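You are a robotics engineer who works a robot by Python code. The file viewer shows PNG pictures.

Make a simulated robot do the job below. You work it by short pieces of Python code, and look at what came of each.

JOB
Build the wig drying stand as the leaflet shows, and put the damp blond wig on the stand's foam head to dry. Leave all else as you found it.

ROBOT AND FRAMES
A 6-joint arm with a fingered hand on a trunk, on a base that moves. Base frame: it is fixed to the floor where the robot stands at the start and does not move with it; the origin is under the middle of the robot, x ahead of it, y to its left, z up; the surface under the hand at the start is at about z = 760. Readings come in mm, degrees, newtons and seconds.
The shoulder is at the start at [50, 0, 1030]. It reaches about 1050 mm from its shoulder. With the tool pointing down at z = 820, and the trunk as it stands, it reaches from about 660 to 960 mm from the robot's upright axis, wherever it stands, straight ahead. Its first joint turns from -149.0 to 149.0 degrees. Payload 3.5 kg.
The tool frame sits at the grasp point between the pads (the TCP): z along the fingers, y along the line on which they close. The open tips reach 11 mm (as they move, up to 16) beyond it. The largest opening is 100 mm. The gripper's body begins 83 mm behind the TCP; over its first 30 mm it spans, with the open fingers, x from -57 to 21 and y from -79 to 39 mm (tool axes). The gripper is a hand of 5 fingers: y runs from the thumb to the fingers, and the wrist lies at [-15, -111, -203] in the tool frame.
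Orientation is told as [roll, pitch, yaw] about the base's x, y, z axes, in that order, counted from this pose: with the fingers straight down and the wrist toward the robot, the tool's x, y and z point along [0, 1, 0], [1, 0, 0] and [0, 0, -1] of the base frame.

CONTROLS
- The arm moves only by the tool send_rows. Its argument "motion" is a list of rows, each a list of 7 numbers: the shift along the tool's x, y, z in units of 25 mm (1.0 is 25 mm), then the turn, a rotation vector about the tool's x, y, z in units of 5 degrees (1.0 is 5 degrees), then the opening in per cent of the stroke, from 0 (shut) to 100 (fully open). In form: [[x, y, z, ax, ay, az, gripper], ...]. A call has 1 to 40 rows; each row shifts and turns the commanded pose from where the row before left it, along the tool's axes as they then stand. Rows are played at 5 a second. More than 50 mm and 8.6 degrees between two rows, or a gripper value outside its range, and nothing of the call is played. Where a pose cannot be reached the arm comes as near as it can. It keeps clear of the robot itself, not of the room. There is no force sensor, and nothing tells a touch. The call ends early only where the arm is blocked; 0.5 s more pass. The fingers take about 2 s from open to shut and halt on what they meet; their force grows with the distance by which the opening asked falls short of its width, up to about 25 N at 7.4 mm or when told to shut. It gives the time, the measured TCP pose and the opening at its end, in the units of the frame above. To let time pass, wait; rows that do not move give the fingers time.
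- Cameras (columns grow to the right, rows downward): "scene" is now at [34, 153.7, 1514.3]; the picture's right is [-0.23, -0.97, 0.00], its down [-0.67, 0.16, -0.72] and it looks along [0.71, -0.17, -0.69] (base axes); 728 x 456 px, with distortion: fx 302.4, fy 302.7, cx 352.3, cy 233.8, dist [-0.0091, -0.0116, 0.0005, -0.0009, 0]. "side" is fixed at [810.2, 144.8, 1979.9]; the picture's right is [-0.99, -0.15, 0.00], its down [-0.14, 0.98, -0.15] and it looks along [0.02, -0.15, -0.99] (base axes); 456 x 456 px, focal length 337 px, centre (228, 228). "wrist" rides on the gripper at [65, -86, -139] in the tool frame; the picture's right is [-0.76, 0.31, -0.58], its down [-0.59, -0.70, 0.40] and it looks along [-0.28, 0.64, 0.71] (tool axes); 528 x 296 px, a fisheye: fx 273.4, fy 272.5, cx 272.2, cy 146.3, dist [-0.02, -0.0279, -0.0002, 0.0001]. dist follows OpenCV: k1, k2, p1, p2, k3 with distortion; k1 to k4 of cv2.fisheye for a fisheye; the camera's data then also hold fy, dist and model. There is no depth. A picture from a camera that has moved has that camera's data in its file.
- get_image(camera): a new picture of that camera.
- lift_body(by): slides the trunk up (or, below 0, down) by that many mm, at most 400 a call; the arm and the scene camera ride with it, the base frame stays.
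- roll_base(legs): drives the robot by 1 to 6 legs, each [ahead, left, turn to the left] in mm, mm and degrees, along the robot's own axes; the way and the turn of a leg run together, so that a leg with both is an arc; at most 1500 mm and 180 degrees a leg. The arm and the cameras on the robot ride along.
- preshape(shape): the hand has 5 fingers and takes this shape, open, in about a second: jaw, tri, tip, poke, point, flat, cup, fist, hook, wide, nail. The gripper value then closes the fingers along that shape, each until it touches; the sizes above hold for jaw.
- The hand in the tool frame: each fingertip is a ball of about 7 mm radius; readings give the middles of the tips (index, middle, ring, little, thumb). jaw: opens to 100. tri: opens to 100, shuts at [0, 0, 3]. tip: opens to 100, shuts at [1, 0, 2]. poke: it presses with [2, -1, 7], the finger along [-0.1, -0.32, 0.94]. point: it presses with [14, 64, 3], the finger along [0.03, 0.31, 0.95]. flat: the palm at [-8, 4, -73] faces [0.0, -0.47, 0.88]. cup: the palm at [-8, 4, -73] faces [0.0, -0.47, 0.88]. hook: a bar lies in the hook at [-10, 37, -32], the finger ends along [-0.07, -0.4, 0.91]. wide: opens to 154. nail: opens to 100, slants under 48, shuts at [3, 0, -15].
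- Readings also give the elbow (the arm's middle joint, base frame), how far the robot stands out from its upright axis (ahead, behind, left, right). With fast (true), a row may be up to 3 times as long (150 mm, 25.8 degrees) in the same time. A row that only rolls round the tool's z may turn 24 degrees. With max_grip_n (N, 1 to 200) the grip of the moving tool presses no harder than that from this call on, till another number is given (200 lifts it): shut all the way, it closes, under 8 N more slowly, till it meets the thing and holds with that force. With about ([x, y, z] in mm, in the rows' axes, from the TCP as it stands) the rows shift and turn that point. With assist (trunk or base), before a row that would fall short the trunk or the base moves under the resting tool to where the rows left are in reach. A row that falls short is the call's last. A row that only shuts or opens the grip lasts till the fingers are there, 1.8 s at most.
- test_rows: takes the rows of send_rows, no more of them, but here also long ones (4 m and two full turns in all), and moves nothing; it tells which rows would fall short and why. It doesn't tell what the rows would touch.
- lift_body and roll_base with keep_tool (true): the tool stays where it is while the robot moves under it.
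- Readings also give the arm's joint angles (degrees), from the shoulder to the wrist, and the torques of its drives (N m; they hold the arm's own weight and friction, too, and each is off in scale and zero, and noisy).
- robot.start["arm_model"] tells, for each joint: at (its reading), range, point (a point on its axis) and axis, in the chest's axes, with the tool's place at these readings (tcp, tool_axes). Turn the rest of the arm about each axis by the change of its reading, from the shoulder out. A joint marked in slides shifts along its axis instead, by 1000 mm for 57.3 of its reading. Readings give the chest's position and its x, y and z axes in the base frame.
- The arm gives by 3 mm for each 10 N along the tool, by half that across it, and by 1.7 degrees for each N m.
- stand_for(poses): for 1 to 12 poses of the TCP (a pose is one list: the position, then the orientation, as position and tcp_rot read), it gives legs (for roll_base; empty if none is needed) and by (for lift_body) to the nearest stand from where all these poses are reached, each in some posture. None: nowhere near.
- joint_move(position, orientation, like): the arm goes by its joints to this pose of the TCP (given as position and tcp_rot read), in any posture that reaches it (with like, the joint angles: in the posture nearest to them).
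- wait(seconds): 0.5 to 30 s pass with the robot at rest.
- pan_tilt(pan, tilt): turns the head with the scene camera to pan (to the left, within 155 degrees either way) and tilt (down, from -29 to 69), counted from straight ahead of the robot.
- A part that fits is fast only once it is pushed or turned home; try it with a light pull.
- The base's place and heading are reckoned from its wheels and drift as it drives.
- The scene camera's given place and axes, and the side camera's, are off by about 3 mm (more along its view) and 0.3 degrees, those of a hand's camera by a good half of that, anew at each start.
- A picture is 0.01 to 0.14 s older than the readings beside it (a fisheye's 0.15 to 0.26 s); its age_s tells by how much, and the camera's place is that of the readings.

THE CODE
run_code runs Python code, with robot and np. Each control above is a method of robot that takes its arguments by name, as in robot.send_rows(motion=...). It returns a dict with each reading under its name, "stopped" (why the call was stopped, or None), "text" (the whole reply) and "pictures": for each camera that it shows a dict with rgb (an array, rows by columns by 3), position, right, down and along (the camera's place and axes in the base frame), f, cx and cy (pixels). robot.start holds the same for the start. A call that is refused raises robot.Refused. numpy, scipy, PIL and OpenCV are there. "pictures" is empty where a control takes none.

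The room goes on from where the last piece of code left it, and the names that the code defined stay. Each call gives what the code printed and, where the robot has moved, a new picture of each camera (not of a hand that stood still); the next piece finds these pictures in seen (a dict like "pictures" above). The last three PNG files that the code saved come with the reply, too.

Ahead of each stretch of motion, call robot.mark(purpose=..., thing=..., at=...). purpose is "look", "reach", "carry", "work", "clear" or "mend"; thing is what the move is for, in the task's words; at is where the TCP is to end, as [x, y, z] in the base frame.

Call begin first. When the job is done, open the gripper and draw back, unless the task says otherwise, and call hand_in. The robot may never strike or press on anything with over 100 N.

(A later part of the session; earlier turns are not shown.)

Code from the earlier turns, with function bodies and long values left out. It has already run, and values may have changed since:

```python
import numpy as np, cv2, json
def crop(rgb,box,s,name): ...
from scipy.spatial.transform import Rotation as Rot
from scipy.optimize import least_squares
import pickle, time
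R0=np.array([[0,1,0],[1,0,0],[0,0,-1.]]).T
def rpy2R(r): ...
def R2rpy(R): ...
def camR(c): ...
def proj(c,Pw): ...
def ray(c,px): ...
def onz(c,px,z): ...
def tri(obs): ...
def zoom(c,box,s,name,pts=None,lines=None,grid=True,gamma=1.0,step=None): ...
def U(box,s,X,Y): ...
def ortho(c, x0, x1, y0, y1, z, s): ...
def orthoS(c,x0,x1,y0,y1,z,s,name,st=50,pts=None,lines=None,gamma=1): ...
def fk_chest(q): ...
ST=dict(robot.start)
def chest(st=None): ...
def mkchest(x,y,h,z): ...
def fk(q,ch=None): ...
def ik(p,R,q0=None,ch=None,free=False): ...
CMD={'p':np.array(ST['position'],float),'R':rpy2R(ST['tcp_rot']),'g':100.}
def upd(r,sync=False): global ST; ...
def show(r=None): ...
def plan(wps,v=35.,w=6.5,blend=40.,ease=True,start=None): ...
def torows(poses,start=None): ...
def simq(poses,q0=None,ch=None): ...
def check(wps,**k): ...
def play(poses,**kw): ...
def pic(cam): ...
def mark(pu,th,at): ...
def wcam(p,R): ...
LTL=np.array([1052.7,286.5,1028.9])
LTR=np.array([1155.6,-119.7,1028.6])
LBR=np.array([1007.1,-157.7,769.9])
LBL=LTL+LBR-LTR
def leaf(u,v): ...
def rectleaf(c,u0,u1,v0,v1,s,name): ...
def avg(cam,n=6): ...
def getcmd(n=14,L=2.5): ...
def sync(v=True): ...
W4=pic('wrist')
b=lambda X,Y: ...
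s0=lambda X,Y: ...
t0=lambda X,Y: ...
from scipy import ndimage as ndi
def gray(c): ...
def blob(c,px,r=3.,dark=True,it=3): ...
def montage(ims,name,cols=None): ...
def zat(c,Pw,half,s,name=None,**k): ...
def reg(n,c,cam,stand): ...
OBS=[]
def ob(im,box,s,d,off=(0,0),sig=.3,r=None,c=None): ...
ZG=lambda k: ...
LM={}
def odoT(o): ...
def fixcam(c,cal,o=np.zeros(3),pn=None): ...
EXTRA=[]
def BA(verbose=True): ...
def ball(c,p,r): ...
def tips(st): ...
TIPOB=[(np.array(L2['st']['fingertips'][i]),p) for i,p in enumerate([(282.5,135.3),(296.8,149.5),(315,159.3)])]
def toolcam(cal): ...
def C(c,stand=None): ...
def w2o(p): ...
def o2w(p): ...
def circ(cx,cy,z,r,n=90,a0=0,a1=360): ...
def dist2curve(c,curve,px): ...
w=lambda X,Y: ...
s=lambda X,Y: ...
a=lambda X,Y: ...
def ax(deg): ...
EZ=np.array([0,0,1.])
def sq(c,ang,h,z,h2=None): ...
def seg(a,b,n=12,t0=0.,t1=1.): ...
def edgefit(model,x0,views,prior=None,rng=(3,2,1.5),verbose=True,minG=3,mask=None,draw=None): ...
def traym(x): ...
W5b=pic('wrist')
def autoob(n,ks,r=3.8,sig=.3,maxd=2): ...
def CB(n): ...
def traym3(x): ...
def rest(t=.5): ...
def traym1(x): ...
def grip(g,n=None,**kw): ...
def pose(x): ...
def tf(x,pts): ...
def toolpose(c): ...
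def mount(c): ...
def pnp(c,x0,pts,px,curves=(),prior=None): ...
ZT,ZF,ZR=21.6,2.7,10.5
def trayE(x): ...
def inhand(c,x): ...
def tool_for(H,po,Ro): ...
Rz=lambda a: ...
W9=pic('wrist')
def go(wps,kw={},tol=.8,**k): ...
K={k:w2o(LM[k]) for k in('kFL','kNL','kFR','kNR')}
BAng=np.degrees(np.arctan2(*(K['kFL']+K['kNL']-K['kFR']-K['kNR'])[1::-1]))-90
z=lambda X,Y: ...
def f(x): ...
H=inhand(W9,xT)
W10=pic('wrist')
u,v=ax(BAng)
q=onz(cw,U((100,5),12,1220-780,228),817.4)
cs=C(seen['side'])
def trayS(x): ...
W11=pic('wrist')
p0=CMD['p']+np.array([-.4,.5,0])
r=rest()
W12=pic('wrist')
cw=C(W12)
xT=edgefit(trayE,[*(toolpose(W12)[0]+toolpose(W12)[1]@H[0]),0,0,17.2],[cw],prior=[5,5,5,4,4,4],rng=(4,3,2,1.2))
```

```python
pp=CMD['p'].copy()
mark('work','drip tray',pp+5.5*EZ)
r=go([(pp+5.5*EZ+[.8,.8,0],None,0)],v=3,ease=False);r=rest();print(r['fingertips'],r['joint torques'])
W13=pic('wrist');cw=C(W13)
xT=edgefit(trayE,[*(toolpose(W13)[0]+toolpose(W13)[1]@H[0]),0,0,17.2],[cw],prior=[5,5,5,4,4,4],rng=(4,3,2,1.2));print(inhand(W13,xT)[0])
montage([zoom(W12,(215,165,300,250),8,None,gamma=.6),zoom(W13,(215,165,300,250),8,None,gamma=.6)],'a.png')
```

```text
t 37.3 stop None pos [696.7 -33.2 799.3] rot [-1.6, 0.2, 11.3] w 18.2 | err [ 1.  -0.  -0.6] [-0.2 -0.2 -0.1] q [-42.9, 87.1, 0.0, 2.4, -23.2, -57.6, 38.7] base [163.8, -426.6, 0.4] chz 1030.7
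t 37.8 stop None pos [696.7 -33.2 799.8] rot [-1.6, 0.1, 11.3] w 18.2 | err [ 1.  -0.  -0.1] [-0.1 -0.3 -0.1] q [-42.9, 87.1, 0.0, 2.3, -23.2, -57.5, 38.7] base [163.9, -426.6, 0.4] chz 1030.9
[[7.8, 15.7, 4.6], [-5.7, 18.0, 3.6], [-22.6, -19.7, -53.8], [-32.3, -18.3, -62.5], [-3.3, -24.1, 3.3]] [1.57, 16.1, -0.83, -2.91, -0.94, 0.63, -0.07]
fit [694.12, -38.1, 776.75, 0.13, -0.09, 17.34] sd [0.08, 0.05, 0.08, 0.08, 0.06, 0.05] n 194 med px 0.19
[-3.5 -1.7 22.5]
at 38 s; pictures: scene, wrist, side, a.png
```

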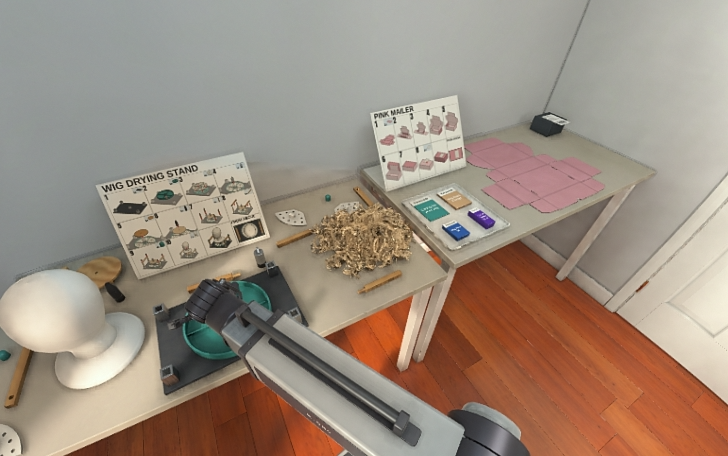

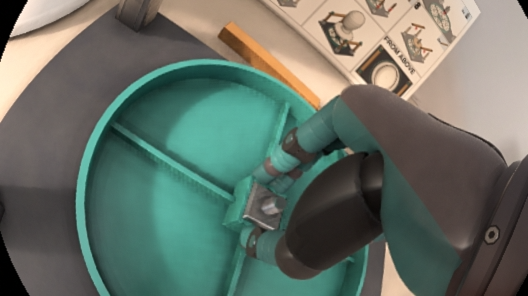

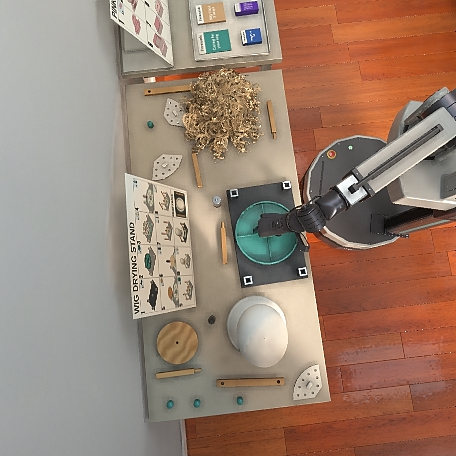

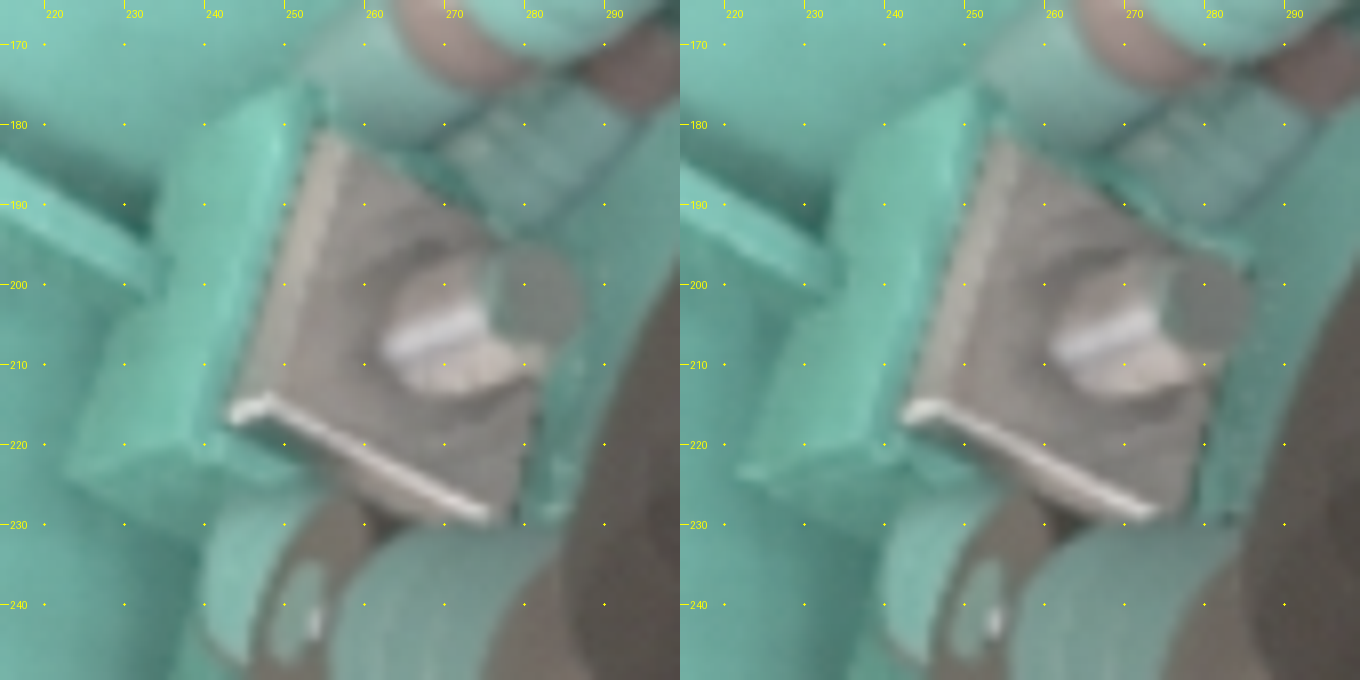

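```python
mark('work','drip tray',pp-5*EZ)
r=go([(pp-5.5*EZ,None,0)],v=4,ease=False);r=rest();print(r['fingertips'],r['joint torques'])
W14=pic('wrist');cw=C(W14)
xT=edgefit(trayE,[*(toolpose(W14)[0]+toolpose(W14)[1]@H[0]),0,0,17.2],[cw],prior=[5,5,5,4,4,4],rng=(4,3,2,1.2));print(inhand(W14,xT)[0])
r=go([(pp+8.5*EZ+[.8,.8,0],None,0)],v=5,ease=False);r=rest();print(r['fingertips'],r['joint torques'])
W15=pic('wrist');cw=C(W15)
xT=edgefit(trayE,[*(toolpose(W15)[0]+toolpose(W15)[1]@H[0]),0,0,17.2],[cw],prior=[5,5,5,4,4,4],rng=(4,3,2,1.2));print(inhand(W15,xT)[0])
montage([zoom(w_,(215,165,300,250),6,None,gamma=.6) for w_ in (W12,W14,W15)],'a.png')
```

```text
t 38.6 stop None pos [696.  -33.3 797.7] rot [-1.6, 0.1, 11.5] w 18.3 | err [1.1 0.7 8.8] [-0.1 -0.3  0.1] q [-42.9, 86.8, 0.0, 2.4, -23.3, -57.1, 38.9] base [163.8, -426.6, 0.4] chz 1029.6
t 39.1 stop None pos [696.1 -33.2 797.7] rot [-1.6, 0.2, 11.5] w 18.3 | err [1.2 0.8 8.8] [-0.2 -0.2  0.1] q [-42.8, 86.8, 0.0, 2.4, -23.2, -57.3, 38.8] base [163.8, -426.6, 0.4] chz 1029.3
[[7.8, 15.7, 4.6], [-5.7, 18.0, 3.6], [-22.6, -19.7, -53.8], [-32.3, -18.3, -62.5], [-3.3, -24.1, 3.3]] [1.95, 2.96, -0.87, -2.49, 0.0, -1.44, -0.29]
fit [695.43, -36.8, 776.27, 0.12, 0.08, 16.97] sd [0.07, 0.04, 0.08, 0.07, 0.05, 0.04] n 179 med px 0.13
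[-3.6 -1.5 21.5]
t 40.2 stop None pos [697.4 -33.8 802.8] rot [-1.6, 0.3, 11.4] w 17.9 | err [ 1.7 -0.6 -0.1] [-0.2 -0.1  0. ] q [-42.9, 87.3, 0.0, 2.4, -23.1, -57.9, 38.6] base [163.8, -426.6, 0.4] chz 1030.8
t 40.7 stop None pos [697.5 -33.7 803.3] rot [-1.6, 0.3, 11.4] w 17.9 | err [ 1.8 -0.5  0.4] [-0.2 -0.1  0. ] q [-42.9, 87.4, 0.0, 2.4, -23.1, -57.9, 38.6] base [163.8, -426.6, 0.4] chz 1030.9
[[7.8, 15.7, 4.6], [-5.7, 18.0, 3.6], [-22.6, -19.7, -53.8], [-32.3, -18.3, -62.5], [-3.0, -25.3, 2.7]] [1.76, 17.11, -0.79, 0.61, -1.12, 1.43, 0.02]
fit [695.01, -37.88, 777.79, 0.1, -0.07, 17.44] sd [0.08, 0.05, 0.08, 0.08, 0.06, 0.05] n 196 med px 0.16
[-3.6 -2.  22.6]
at 41 s; pictures: scene, wrist, side, a.png
```

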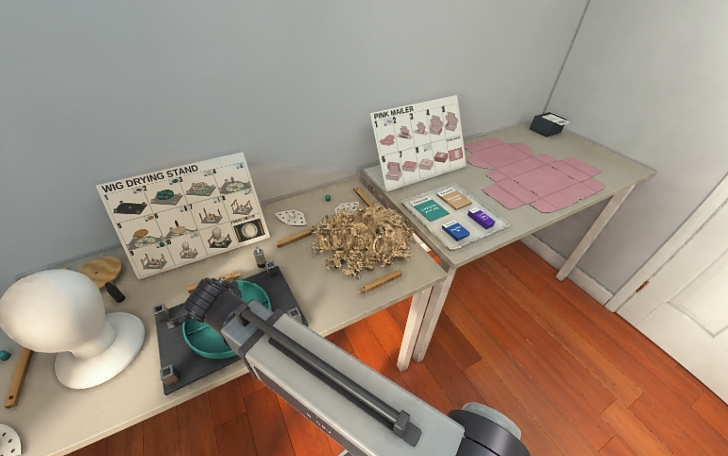

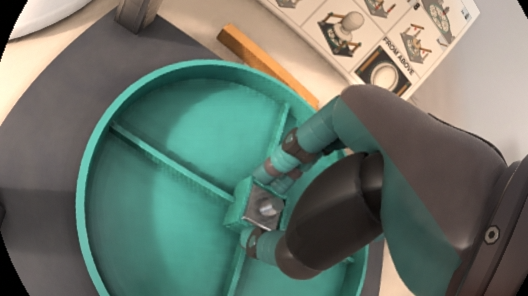

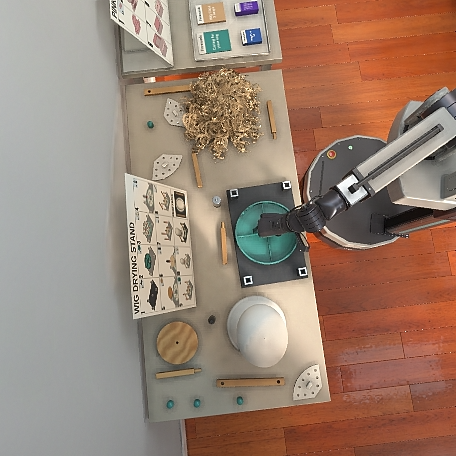

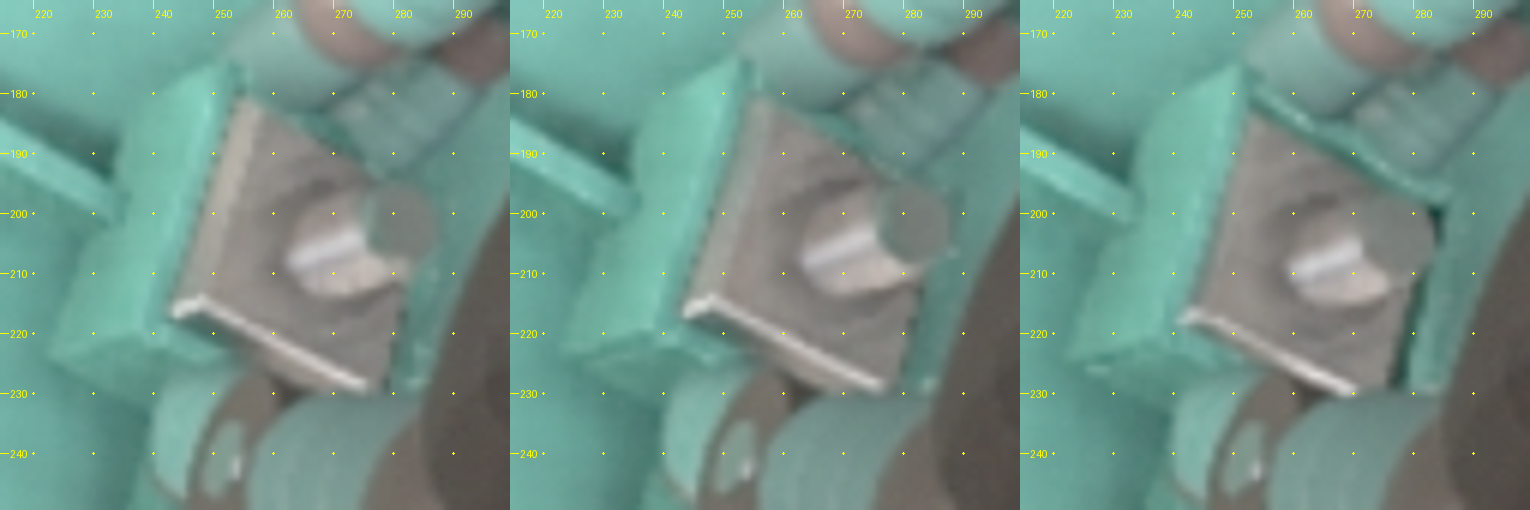

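```python
mark('carry','drip tray',pp+2*EZ)
r=go([(pp+2*EZ+[.5,.3,0],None,0)],v=4,ease=False)
mark('clear','drip tray',pp+70*EZ)
grip(46)
r=go([(pp+70*EZ,None,40)],v=25);time.sleep(.6)
W16=pic('wrist');S16=pic('scene');cw=C(W16)
TRAY=edgefit(trayE,[695.3,-36.8,774.5,0,0,17.2],[cw],prior=[5,5,1,.3,.3,4],rng=(3,2,1.2))
# plate model from the calibration pictures
c4,c5=CB('W4'),CB('W5');z4=lambda X,Y:U((201,14),8,X,Y);z5=lambda X,Y:U((255,0),9,X,Y)
ZS=767.3
cor=np.array([(onz(c4,z4(*a_),ZS)+onz(c5,z5(*b_),ZS))/2 for a_,b_ in [((174,65),(227,83)),((416,277),(514,355)),((461,432),(593,562)),((296,606),(445,741))]])
hol=np.array([w2o(LM['s1'+k]) for k in('o0','o1','o2','o3','o4','m4','i4','i0','m0')])
d1=(cor[0]-cor[1]);d1/=np.linalg.norm(d1);d2=cor[3]-cor[2];d2/=np.linalg.norm(d2);print(np.degrees(np.arccos(d1@d2)))
def f(x):
    cx,cy,an,r1,a1,r2,a2,r3,a3,a4=x;L=[(r1,a1),(r1,a4),(r1,0),(r1,-a4),(r1,-a1),(r2,-a2),(r3,-a3),(r3,a3),(r2,a2)]
    return (np.array([[cx+r_*np.cos(np.radians(an-t)),cy+r_*np.sin(np.radians(an-t))] for r_,t in L])-hol[:,:2]).ravel()
r_=least_squares(f,[1160,-290,135,90,35,70,35,45,25,17]);print(r_.x.round(2).tolist(),r_.fun)
Rl=Rz(r_.x[2]);loc=lambda q:(np.array(q)-[r_.x[0],r_.x[1],0])@Rl
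print(loc(cor));print(loc([onz(c4,z4(*p_),ZS) for p_ in[(104,140),(93,230),(108,335),(165,455),(230,540)]]))
montage([zoom(W4,(225,35,250,65),24,None,gamma=1.5),zoom(W5b,(287,25,312,55),24,None,gamma=1.5)],'a.png')
```

```text
t 41.3 stop None pos [696.8 -33.1 799. ] rot [-1.6, 0.2, 11.4] w 17.8 | err [1.4 0.6 2.6] [-0.2 -0.2  0. ] q [-42.9, 86.9, 0.0, 2.3, -23.3, -57.3, 38.9] base [163.9, -426.6, 0.4] chz 1031.0
t 43.6 stop None pos [696.  -34.2 796.7] rot [-1.5, 0.4, 11.5] w 47.8 | err [ 0.6 -0.5  0.3] [-0.1  0.   0.1] q [-42.9, 86.9, 0.0, 2.4, -23.3, -57.5, 38.9] base [163.8, -426.6, 0.4] chz 1030.9
tips [[8.5, 30.2, 3.7], [-8.4, 30.0, 4.6], [-24.1, -17.0, -40.7], [-32.8, -15.9, -50.0], [0.8, -32.0, 2.5]]
t 45.1 stop None pos [696.  -33.3 865.9] rot [-1.5, 0.3, 11.4] w 40.7 | err [1.1 0.7 1.5] [-0.1 -0.1  0. ] q [-43.0, 94.3, 0.0, 2.4, -21.8, -64.2, 35.7] base [163.8, -426.6, 0.4] chz 1030.9
fit [694.84, -38.41, 776.56, 0.21, -0.13, 16.89] sd [0.1, 0.05, 0.17, 0.23, 0.1, 0.05] n 192 med px 0.18
89.10577159057821
[1154.81, -280.32, 139.96, 92.48, 33.2, 68.66, 30.77, 44.58, 18.8, 16.62] [-0.1  0.  -0.   0.   0.3  0.4  0.1 -0.  -0.  -0.1  0.1 -0.2 -0.2  0.   0.  -0.2 -0.2  0.1]
[[ 79.6 -74.3 767.3]
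 [ 28.1 -24.3 767.3]
 [ 28.7  22.4 767.3]
 [ 80.6  74.2 767.3]]
[[101.6 -43.3 767.3]
 [108.2 -14.7 767.3]
 [109.1  14.  767.3]
 [101.6  42.4 767.3]
 [ 91.3  60.5 767.3]]
at 45 s; pictures: scene, wrist, side, a.png
```

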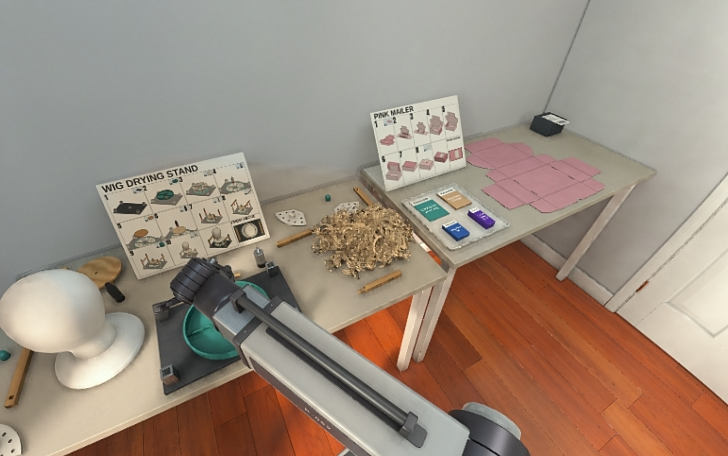

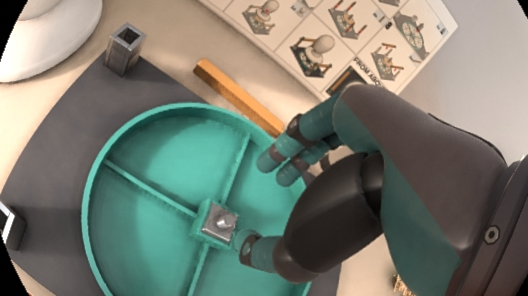

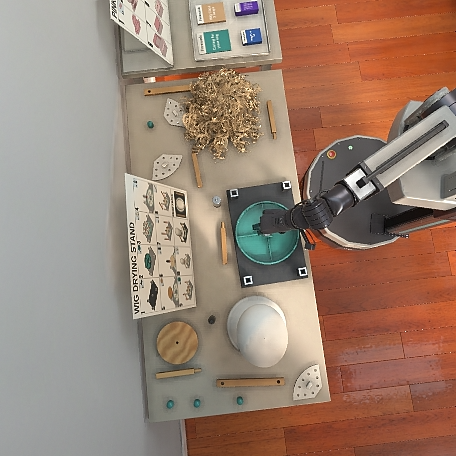

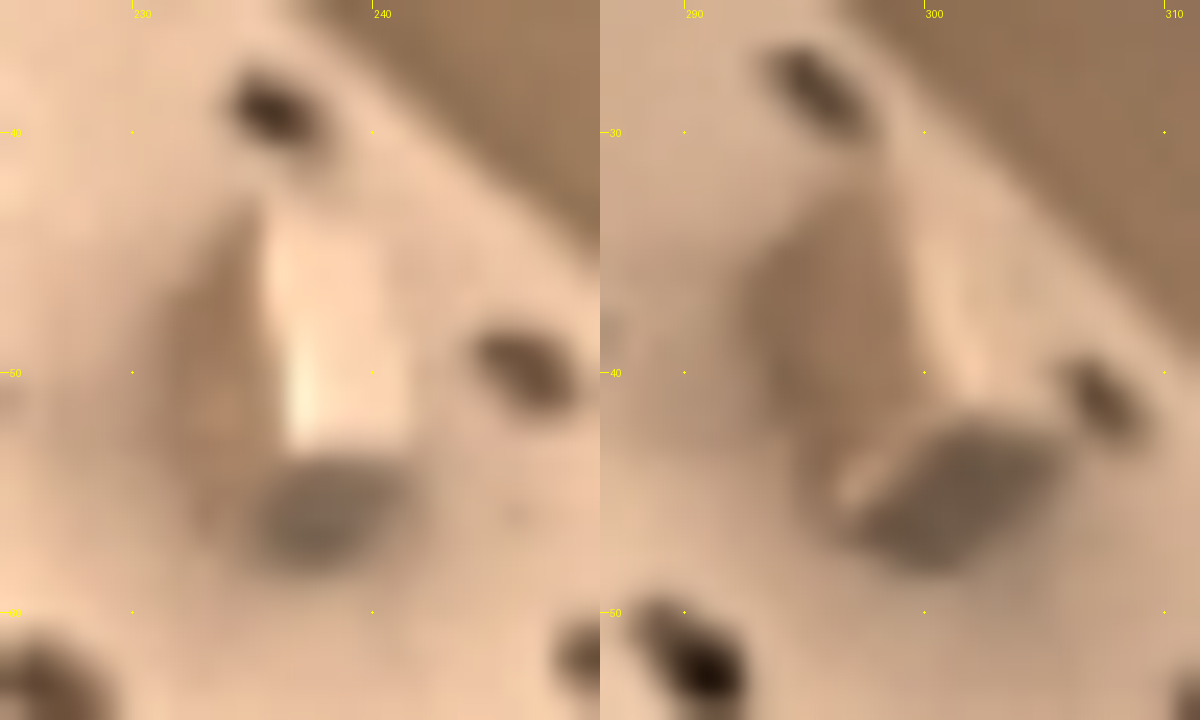

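```python
S1P=np.array([1154.81,-280.32,0])+2*ax(139.96)[0];print(S1P)
xs1=np.array([S1P[0],S1P[1],ZS,0,0,139.96])
SH=np.array([[r_*np.cos(np.radians(t))-2,-r_*np.sin(np.radians(t)),0] for r_,t in [(92.48,33.2),(92.48,16.6),(92.48,0),(92.48,-16.6),(92.48,-33.2),(68.66,-30.77),(44.58,-18.8),(44.58,18.8),(68.66,30.77)]])
z4=lambda X,Y:U((225,35),24,X,Y);z5=lambda X,Y:U((287,25),24,X-600,Y)
def f(x):
    xc,t,l,h=x
    return np.r_[(proj(c4,tf(xs1,[[xc+t,-l,h],[xc+t,l,h],[xc-t,l,h],[xc+t,-l,0],[xc-t,l,0]]))-np.array([z4(262,200),z4(292,455),z4(418,458),z4(160,297),z4(325,575)])).ravel(),
                 (proj(c5,tf(xs1,[[xc+t,l,h],[xc-t,l,h],[xc+t,-l,0],[xc-t,l,0],[xc+t,l,0]]))-np.array([z5(965,415),z5(1075,440),z5(735,285),z5(945,578),z5(835,540)])).ravel()]
r_=least_squares(f,[65,4,11,15]);print(r_.x,r_.fun)
def secout(z=0):
    a=np.degrees(np.arctan2(74.2,77.6));return np.vstack([[[26.4,-23.2,z]],circ(0,0,z,107.3,30,-a,a),[[26.4,23.2,z],[26.4,-23.2,z]]])
def fitsec(c,x0,r=2.6,free=(0,1,5),maxd=2.5,use=range(9),v=True,it=2):
    x=np.array(x0,float);free=list(free)
    for i in range(it):
        pp=proj(c,tf(x,SH));ob_=[(k,np.array(blob(c,pp[k],r))) for k in use if 4<pp[k][0]<c['rgb'].shape[1]-4 and 4<pp[k][1]<c['rgb'].shape[0]-4]
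        ob_=[(k,q) for k,q in ob_ if np.linalg.norm(q-pp[k])<maxd]
        def f(y):
            xx=x.copy();xx[free]=y;return (proj(c,tf(xx,SH[[k for k,q in ob_]]))-np.array([q for k,q in ob_])).ravel()
        rr=least_squares(f,x[free],loss='soft_l1',f_scale=.3);x[free]=rr.x
    if v:print('sec',x.round(2).tolist(),'holes',[k for k,q in ob_],'rms %.2f'%np.sqrt((rr.fun**2).mean()))
    return x
cs=C(seen['side'])
orthoS(cs,1000,1200,-560,-170,767,3.5,'a.png',st=20,lines=[tf(xs1,secout())])
```

```text
[1153.3 -279.     0. ]
[67.4  4.2 11.1 12.5] [-0.5  0.1  0.8 -0.5  0.   0.3 -0.   0.9 -0.   0.3  0.1 -0.2 -0.1  0.6  0.1 -0.2 -0.4  0.2 -0.3  0. ]
at 45 s; pictures: a.png
```

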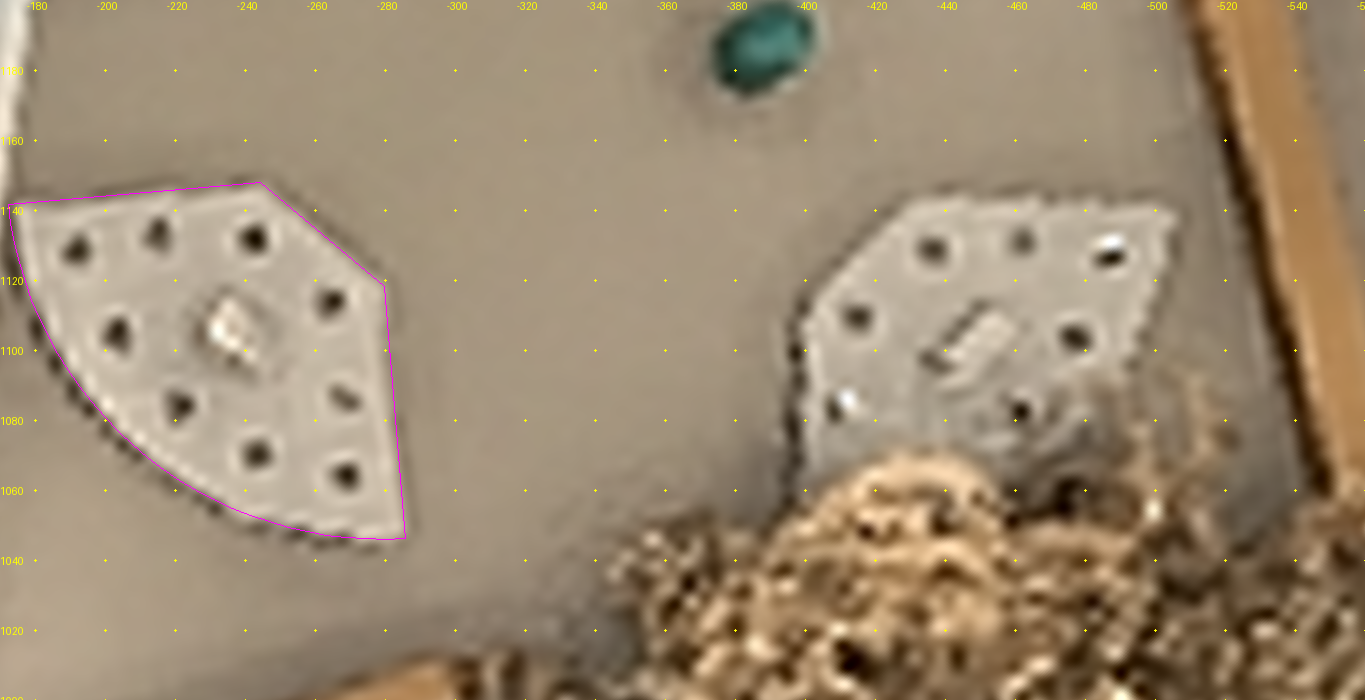

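```python
HS=[(10,28,-72,14),(-10,28,-72,14),(-28,26,-74,14),(-45,20,-80,14),(-18,-15,-100,38),(-15,-45,-120,36),(-15,-72,-151,37),(-15,-111,-203,50),(3,-55,-70,22),(66,-86,-139,19),(35,-92,-160,20)]
def robot_spheres(p,R,g,q,ch=None,ft=None):
    w=g/2+7.5
    L=HS+[(0,-w,3,7.5),(0,w,3,7.5),(1,-w-6,-20,11),(2,-(w+10+55)/2-3,-45,15),(5,w+10,-22,9),(8,(w+14+28)/2+4,-48,11),(-10,w+10,-22,9),(-25,-17,-40,9),(-30,10,-38,10),(-45,8,-48,10)]
    if ft is not None:L=L+[(*f,7.5) for f in ft]
    L=np.array(L,float);S=np.c_[p+L[:,:3]@R.T,L[:,3]]
    _,_,pts=fk(q,ch);a,b=pts[1],pts[5];d=np.linalg.norm(b-a);ts=np.arange(70,d,40.)
    B=np.array([[*(b+(a-b)*t/d),50 if t<140 else 62] for t in ts])
    return np.vstack([S,B])
def sd_box(Pw,c,Rm,h):
    d=np.abs((Pw-c)@Rm)-h;return np.linalg.norm(np.maximum(d,0),axis=1)+np.minimum(d.max(1),0)
def sd_cyl(Pw,c,r,z0,z1):
    d=np.c_[np.hypot(Pw[:,0]-c[0],Pw[:,1]-c[1])-r,np.abs(Pw[:,2]-(z0+z1)/2)-(z1-z0)/2];return np.linalg.norm(np.maximum(d,0),axis=1)+np.minimum(d.max(1),0)
def sd_ell(Pw,c,Rm,h):
    X=(Pw-c)@Rm;k0=np.linalg.norm(X/h,axis=1);k1=np.linalg.norm(X/h**2,axis=1);return k0*(k0-1)/k1
e1=(LTR-LTL)/np.linalg.norm(LTR-LTL);e2=LBL-LTL;e2-=e1*(e1@e2);e2/=np.linalg.norm(e2)
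TU,TV=ax(14.6);ZTAB=761.
HEADC=np.array([687.,288,0])
OB={'leaflet':lambda X:sd_box(X,(LTL+LBR)/2,np.c_[e1,e2,np.cross(e1,e2)],np.array([212,152,3.])),
 'wall':lambda X:(np.array([1012,651,0])-X)@TU+15,
 'table':lambda X:sd_box(X,np.array([862.,-22,ZTAB-15]),Rz(14.6),np.array([312,620,15.])),
 'head':lambda X:np.minimum(sd_ell(X,HEADC+930*EZ,Rz(10),np.array([75,92,97.])),np.minimum(sd_cyl(X,HEADC,102,761,785),sd_cyl(X,HEADC,48,761,880))),
 'column':lambda X:sd_cyl(X,LM['col'],15,761,843),'spike':lambda X:sd_cyl(X,[848,289],14,761,845),
 'sockets':lambda X:np.min([sd_cyl(X,LM[k],17,761,818) for k in('kFL','kNL','kFR','kNR')],0),
 'table2':lambda X:sd_box(X,np.array([1170.,-1250,790]),Rz(14.6),np.array([330,610,15.]))}
def clear(poses,qs,ch=None,extra=None,skip=(),ft=None,v=True):
    best={}
    for i,((p,R,g),q) in enumerate(zip(poses,qs)):
        S=robot_spheres(p,R,g,q,ch,ft)
        if extra is not None:S=np.vstack([S,np.c_[p+extra[:,:3]@R.T,extra[:,3]]])
        X=o2w(S[:,:3])
        for k,fn in OB.items():
            if k in skip:continue
            d=fn(X)-S[:,3];j=d.argmin()
            if k not in best or d[j]<best[k][0]:best[k]=(round(float(d[j])),i,int(j))
    if v:print('clear',{k:b for k,b in best.items() if b[0]<45})
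    return best
def chk(wps,extra=None,ft=None,**k):
    ps,qs=check(wps,**k);return clear(ps,qs,extra=extra,ft=ft)
def Rt_(yaw,lean=0,pit=0):
    """lean>0: hand's body tips toward tool -x; pit>0: toward tool -y (wrist lower)"""
    return Rz(yaw)@R0@Rot.from_euler('y',lean,degrees=True).as_matrix()@Rot.from_euler('x',-pit,degrees=True).as_matrix()
print(Rt_(0,20)@[0,0,-1],Rt_(0,0,20)@[0,0,-1])
TABL=np.array([67.4,0,0]);g1=tf(xs1,TABL)[0];G1=Rt_(-40,20)
mark('reach','perforated plate',[g1[0],g1[1],779])
r=robot.preshape(shape='tip');upd(r);print(r['fingertips'],r['gripper_width']);CMD['g']=100;sync()
hov=np.array([g1[0],g1[1],779])-G1[:,2]*38
wps=[([860,-150,895],Rt_(-15,10),40),([1040,-245,860],G1,30),(hov,G1,30)]
chk(wps+[([g1[0],g1[1],779],G1,30)]);chk(wps)
```

```text
[ 0.  -0.3  0.9] [-0.3  0.   0.9]
[[2.8, 55.4, 0.3], [-9.3, -9.6, -27.8], [-22.8, -17.0, -40.9], [-32.8, -15.9, -50.0], [0.1, -56.8, 2.0]] 99.0
cmd [695.4 -34.2 863.8] [-1.5  0.  11.5] shift [ 0.5 -0.2 -0.6] meas-cmd [0.6 1.  2. ] [-0.1  0.3 -0.1]
17 rows; max ik err 0.0 qmin [-41.7  85.1   0.    2.5 -25.4 -63.5  36.7] qmax [-13.8  95.7   0.   17.2 -19.1 -50.7  71.5] max step [3.1 1.7 0.  1.4 1.2 1.7 4.3] end [-14.2  85.1   0.   17.2 -25.4 -50.7  71.5]
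clear {'leaflet': (36, 16, 9), 'table': (8, 16, 11), 'column': (39, 5, 12)}
16 rows; max ik err 0.0 qmin [-41.7  87.7   0.    2.5 -24.2 -63.5  36.7] qmax [-13.7  95.7   0.   16.4 -19.  -52.8  69.5] max step [3.1 1.3 0.  1.4 1.2 1.5 4.1] end [-13.7  87.7   0.   16.4 -24.2 -52.8  69.5]
clear {'table': (43, 15, 11), 'column': (39, 5, 12)}
at 46 s; pictures: scene, wrist, side
```

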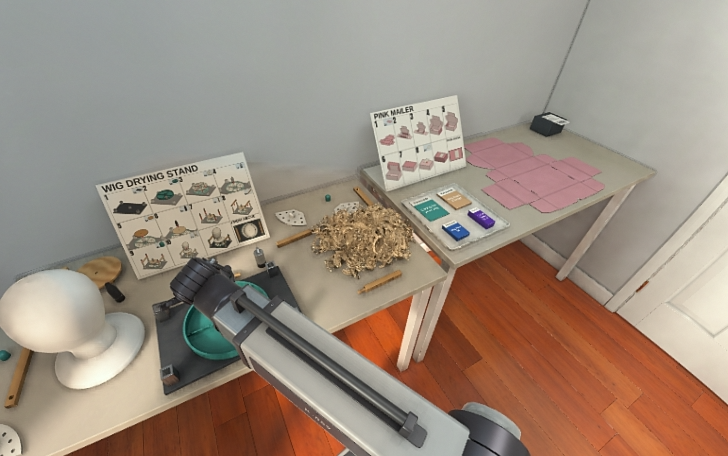

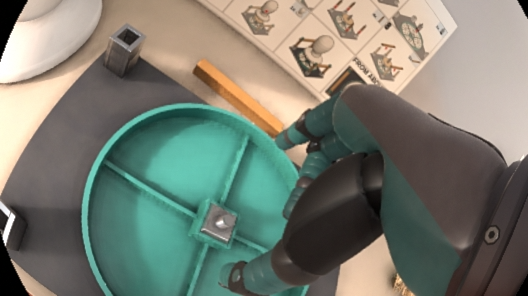

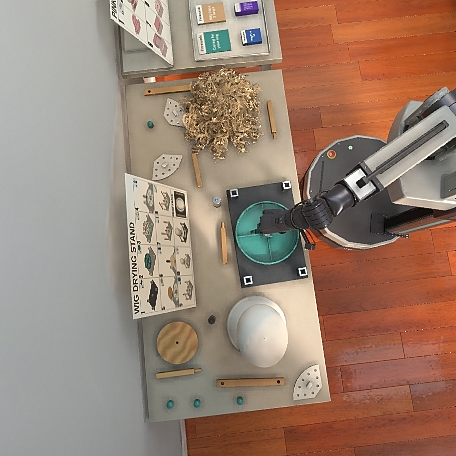

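```python
r=go(wps);rest();print(ST['fingertips'])
W17=pic('wrist');cw=C(W17)
x1=fitsec(cw,xs1,r=5.5,maxd=4)
def tabw(x,h=13): return [tf(x,sq([67.4,0],0,4,h,11)),tf(x,sq([67.4,0],0,4,0,11))]
zoom(cw,(110,100,370,296),5,'a.png',pts=tf(x1,SH),lines=[tf(x1,secout())]+tabw(x1)+[ball(cw,p,6.5) for p in tips(ST)[[0,4]]],gamma=1.3)
```

```text
t 50.4 stop None pos [1092.5 -244.7  813.7] rot [19.8, 0.1, -40.0] w 29.2 | err [-0.8  0.9 -1. ] [-0.1  0.2  0. ] q [-13.6, 87.8, 0.0, 16.4, -24.1, -53.1, 69.3] base [163.8, -426.6, 0.4] chz 1030.6
t 50.9 stop None pos [1092.1 -244.8  813.4] rot [19.8, 0.1, -40.0] w 29.2 | err [-1.2  0.8 -1.3] [-0.1  0.2  0. ] q [-13.6, 87.8, 0.0, 16.4, -24.1, -53.1, 69.3] base [163.8, -426.6, 0.4] chz 1030.6
[[0.2, 22.0, 4.3], [-9.2, -11.9, -32.0], [-24.3, -16.9, -41.0], [-34.4, -15.0, -48.5], [0.4, -21.5, 2.9]]
Traceback (most recent call last):
  File "code41", line 4, in <module>
    x1=fitsec(cw,xs1,r=5.5,maxd=4)
  File "code39", line 20, in fitsec
    rr=least_squares(f,x[free],loss='soft_l1',f_scale=.3);x[free]=rr.x
  File "code39", line 19, in f
    xx=x.copy();xx[free]=y;return (proj(c,tf(xx,SH[[k for k,q in ob_]]))-np.array([q for k,q in ob_])).ravel()
                                   ~~~~~~~~~~~~~~~~~~~~~~~~~~~~~~~~~~~~~^~~~~~~~~~~~~~~~~~~~~~~~~~~~~
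ValueError: operands could not be broadcast together with shapes (0,2) (0,)
at 51 s; pictures: scene, wrist, side
```

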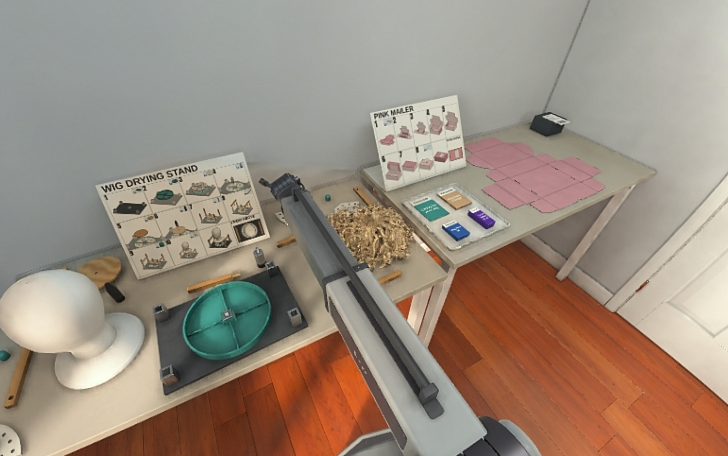

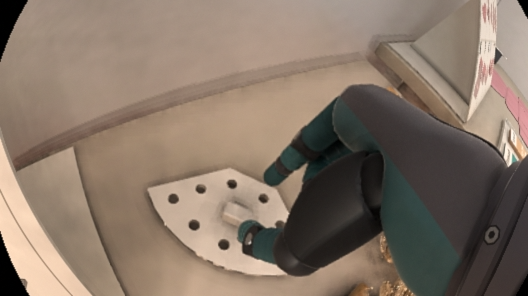

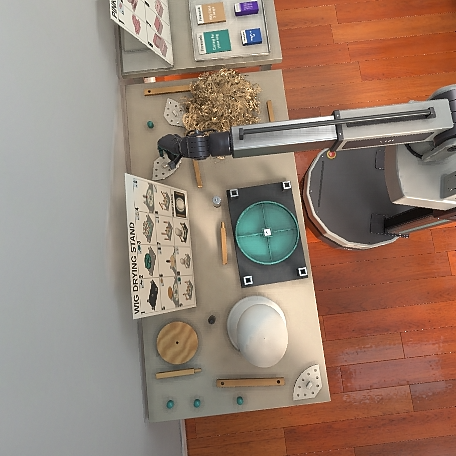

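```python
def fitsec(c,x0,free=(0,1,5),maxd=4,use=range(9),v=True,it=3,prior=None):
    x=np.array(x0,float);free=list(free);g=gray(c);x00=x.copy()
    for i in range(it):
        P3=tf(x,SH);pp=proj(c,P3);ob_=[]
        for k in use:
            rp=3.6*c['f']/np.linalg.norm(P3[k]-c['position']);r=max(rp*1.6,2.1)
            if not(r<pp[k][0]<g.shape[1]-r and r<pp[k][1]<g.shape[0]-r):continue
            q=np.array(blob(c,pp[k],r,it=5));t=np.linspace(0,6.28,16);ring=ndi.map_coordinates(g,[q[1]+r*np.sin(t),q[0]+r*np.cos(t)],order=1);mid=ndi.map_coordinates(g,[[q[1]],[q[0]]],order=1)[0]
            if np.linalg.norm(q-pp[k])<maxd*max(1,rp/3) and ring.min()>mid+.45*(np.median(ring)-mid) and mid<.85*np.median(ring):ob_.append((k,q))
        if len(ob_)<2:print('too few holes');return x
        def f(y):
            xx=x.copy();xx[free]=y;r=(proj(c,tf(xx,SH[[k for k,q in ob_]]))-np.array([q for k,q in ob_])).ravel()
            return r if prior is None else np.r_[r,.2*(y-x00[free])/np.array(prior)]
        rr=least_squares(f,x[free],loss='soft_l1',f_scale=.3);x[free]=rr.x
    if v:print('sec',x.round(2).tolist(),'holes',[k for k,q in ob_],'rms %.2f'%np.sqrt((rr.fun**2).mean()))
    fitsec.ob=ob_
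    return x
x1=fitsec(cw,xs1);x1b=fitsec(cw,x1,free=(0,1,2,5));print(xs1)
def tabw(x,h=13): return [tf(x,sq([67.4,0],0,4,h,11)),tf(x,sq([67.4,0],0,4,0,11))]
zoom(cw,(130,140,330,296),7,'a.png',pts=tf(x1,SH),lines=[tf(x1,secout())]+tabw(x1)+[ball(cw,p,6.5) for p in tips(ST)[[0,4]]],gamma=1.3)
```

```text
sec [1148.91, -280.4, 767.3, 0.0, 0.0, 139.82] holes [0, 1, 2, 6, 7, 8] rms 0.35
sec [1149.77, -280.85, 765.05, 0.0, 0.0, 139.82] holes [0, 1, 2, 6, 7, 8] rms 0.19
[1153.3 -279.   767.3    0.     0.   140. ]
at 51 s; pictures: a.png
```

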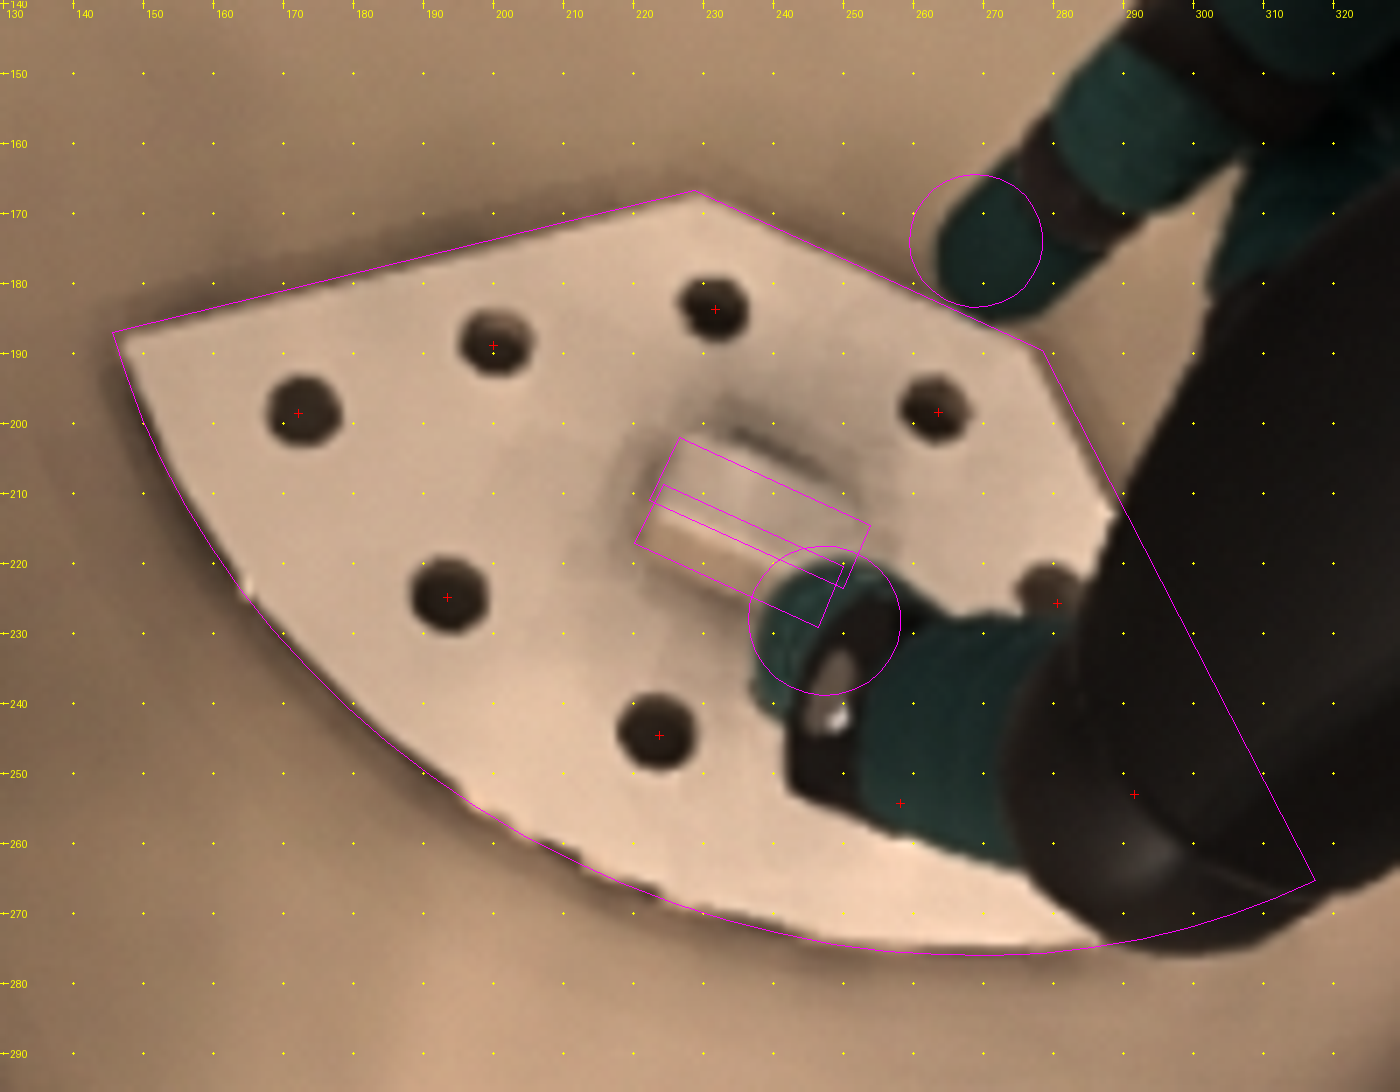

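```python
HN=['o0','o1','o2','o3','o4','m4','i4','i0','m0']
reg('W17',W17,'wrist',1)
for k,q in fitsec.ob:OBS.append(('W17','s1'+HN[k],q,.25))
reg('W10',W10,'wrist',1);OBS.append(('W10','kFL',np.array(U((100,5),12,1220-780,228)),.3))
reg('W9',W9,'wrist',1);OBS.append(('W9','stud',np.array(U((0,75),14,148,205)),.3))
zoom(W16,(195,190,250,250),12,'a.png',gamma=.7)
EXTRA[:]=[lambda cal,od,lm:((proj(toolcam(cal['wrist']),[t[0] for t in TIPOB])-np.array([t[1] for t in TIPOB]))/2.5).ravel()]
OBS[:]=[o for o in OBS if o[1]!='stud']
BA()
cw=C(W17);x1=fitsec(cw,x1b,free=(0,1,2,5));print(w2o(LM['s1o2']),tf(x1,SH[2]))
```

```text
L2 4 rms 0.13 [] [0.17, -0.06, 0.16, -0.01, -0.04, 0.01]
S0 15 rms 0.28 [('s1o3', [0.2, -0.8])] [-0.02, -0.14, 0.04, -0.03, -0.03, -0.03]
S1 11 rms 0.08 [] [0.04, 0.03, 0.02, 0.01, -0.01, -0.0]
S3 3 rms 0.15 [] [-0.05, 0.04, -0.04, 0.01, 0.02, 0.03]
S4 18 rms 0.24 [('cFR', [-0.3, -0.9])] [0.01, 0.06, -0.01, 0.01, 0.02, 0.02]
T 28 rms 0.14 [] [0.0, -0.0, -0.0, 0.0, 0.0, -0.0]
W0 7 rms 0.05 [] [0.34, -0.21, -0.0, -0.03, -0.05, -0.01]
W10 1 rms 0.01 [] [0.03, -0.0, 0.02, 0.0, -0.0, -0.0]
W17 6 rms 0.10 [] [0.59, 0.31, 0.44, 0.01, -0.19, 0.04]
W3 3 rms 0.08 [] [-0.07, -0.29, 0.07, -0.04, -0.0, -0.04]
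W4 12 rms 0.14 [] [-0.51, 0.12, -0.33, 0.01, 0.1, -0.0]
W5 10 rms 0.17 [] [-0.09, -0.23, -0.04, -0.03, 0.02, -0.02]
scene [0.23, 0.33, -0.76, 0.14, 0.24, 0.18] [1.65, 1.78, 1.63, 0.09, 0.09, 0.11]
side [-0.45, 0.01, 1.07, 0.06, -0.14, -0.2] [2.25, 2.21, 1.56, 0.1, 0.11, 0.08]
wrist [-0.1, -1.49, 3.32, 0.04, -0.15, 0.18] [0.81, 0.82, 1.28, 0.11, 0.13, 0.12]
{1: [3.61, -2.82, -0.21]}
{'plate': np.float64(775.3), 'sock': np.float64(817.3), 'rail': np.float64(772.7), 'sec': np.float64(767.1)}
sec [1149.93, -279.33, 765.21, 0.0, 0.0, 139.87] holes [0, 1, 2, 6, 7, 8] rms 0.18
[1081.6 -220.4  767. ] [[1080.7 -221.   765.2]]
at 51 s; pictures: a.png
```

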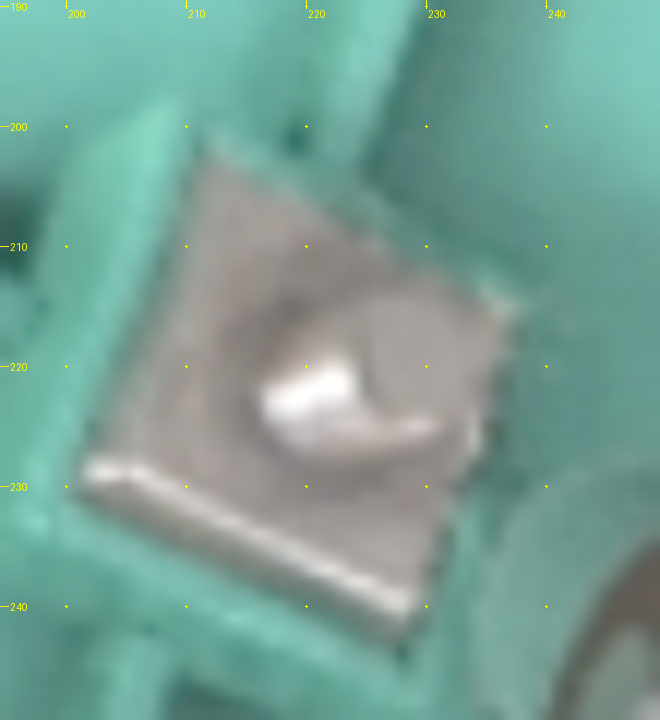

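```python
def off(c):
    """where the tool is, by the picture's own pose, less the command"""
    p,R=toolpose(c);return p-CMD['p'],Rot.from_matrix(R@CMD['R'].T)
o,oR=off(W17);print(o,np.degrees(oR.as_rotvec()))
t=tf(x1,TABL)[0];t[2]=774.6
G1=Rt_(x1[5]-180,20);pg=t-G1@np.array([.3,.2,3.6])-o
mark('reach','perforated plate',pg)
r=go([(pg-G1[:,2]*12,G1,26),(pg,G1,24)],v=12,blend=5)
grip(0,15);time.sleep(.4)
mark('carry','perforated plate',[663,-96,795])
r=go([(pg+[-3,-3,18],None,0),(pg+[-35,-25,70],None,0)],v=22,blend=10);time.sleep(.7);print(r['fingertips'])
W18=pic('wrist');cw=C(W18);p,R=toolpose(W18)
x0=np.r_[x1[:3]+(p-pg-o),0,0,x1[5]];x2=fitsec(cw,x0,free=range(6),prior=[5,5,5,5,5,5]);Hs=inhand(W18,x2)
zoom(cw,(110,100,370,296),5,'a.png',pts=tf(x2,SH),lines=[tf(x2,secout())]+tabw(x2)+[ball(cw,p,6.5) for p in tips(ST)[[0,4]]],gamma=1.3)
```

```text
[-2.9  1.2 -2.2] [ 0.   0.3 -0.1]
t 52.3 stop None pos [1098.9 -240.   779.6] rot [19.6, 0.1, -40.1] w 24.1 | err [-1.2 -1.9 -0.5] [-0.2  0.3  0. ] q [-13.9, 85.3, 0.0, 17.0, -25.1, -51.0, 71.0] base [163.8, -426.6, 0.4] chz 1030.6
t 53.6 stop None pos [1098.4 -240.1  779.5] rot [19.8, 0.1, -40.1] w 14.4 | err [-1.7 -2.  -0.6] [-0.1  0.2  0. ] q [-13.9, 85.2, 0.0, 17.0, -25.1, -50.9, 71.0] base [163.8, -426.6, 0.4] chz 1030.6
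tips [[0.9, 13.1, 2.9], [-9.6, -13.8, -40.9], [-22.8, -18.6, -47.9], [-31.7, -17.4, -57.9], [0.3, -8.0, 1.3]]
t 55.2 stop None pos [1064.1 -265.3  850.4] rot [19.8, 0.1, -40.1] w 7.2 | err [-1.  -2.2  0.3] [-0.1  0.2  0. ] q [-12.7, 90.5, 0.0, 14.5, -22.7, -55.2, 66.9] base [163.8, -426.6, 0.4] chz 1030.6
[[1.3, 12.7, 3.0], [-7.5, -16.0, -48.9], [-22.8, -19.9, -54.8], [-31.6, -16.9, -62.9], [1.6, -9.4, 1.3]]
sec [1120.8, -306.54, 840.87, 0.55, 3.45, 141.23] holes [0, 1, 7, 8] rms 0.29
at 55 s; pictures: scene, wrist, side, a.png
```

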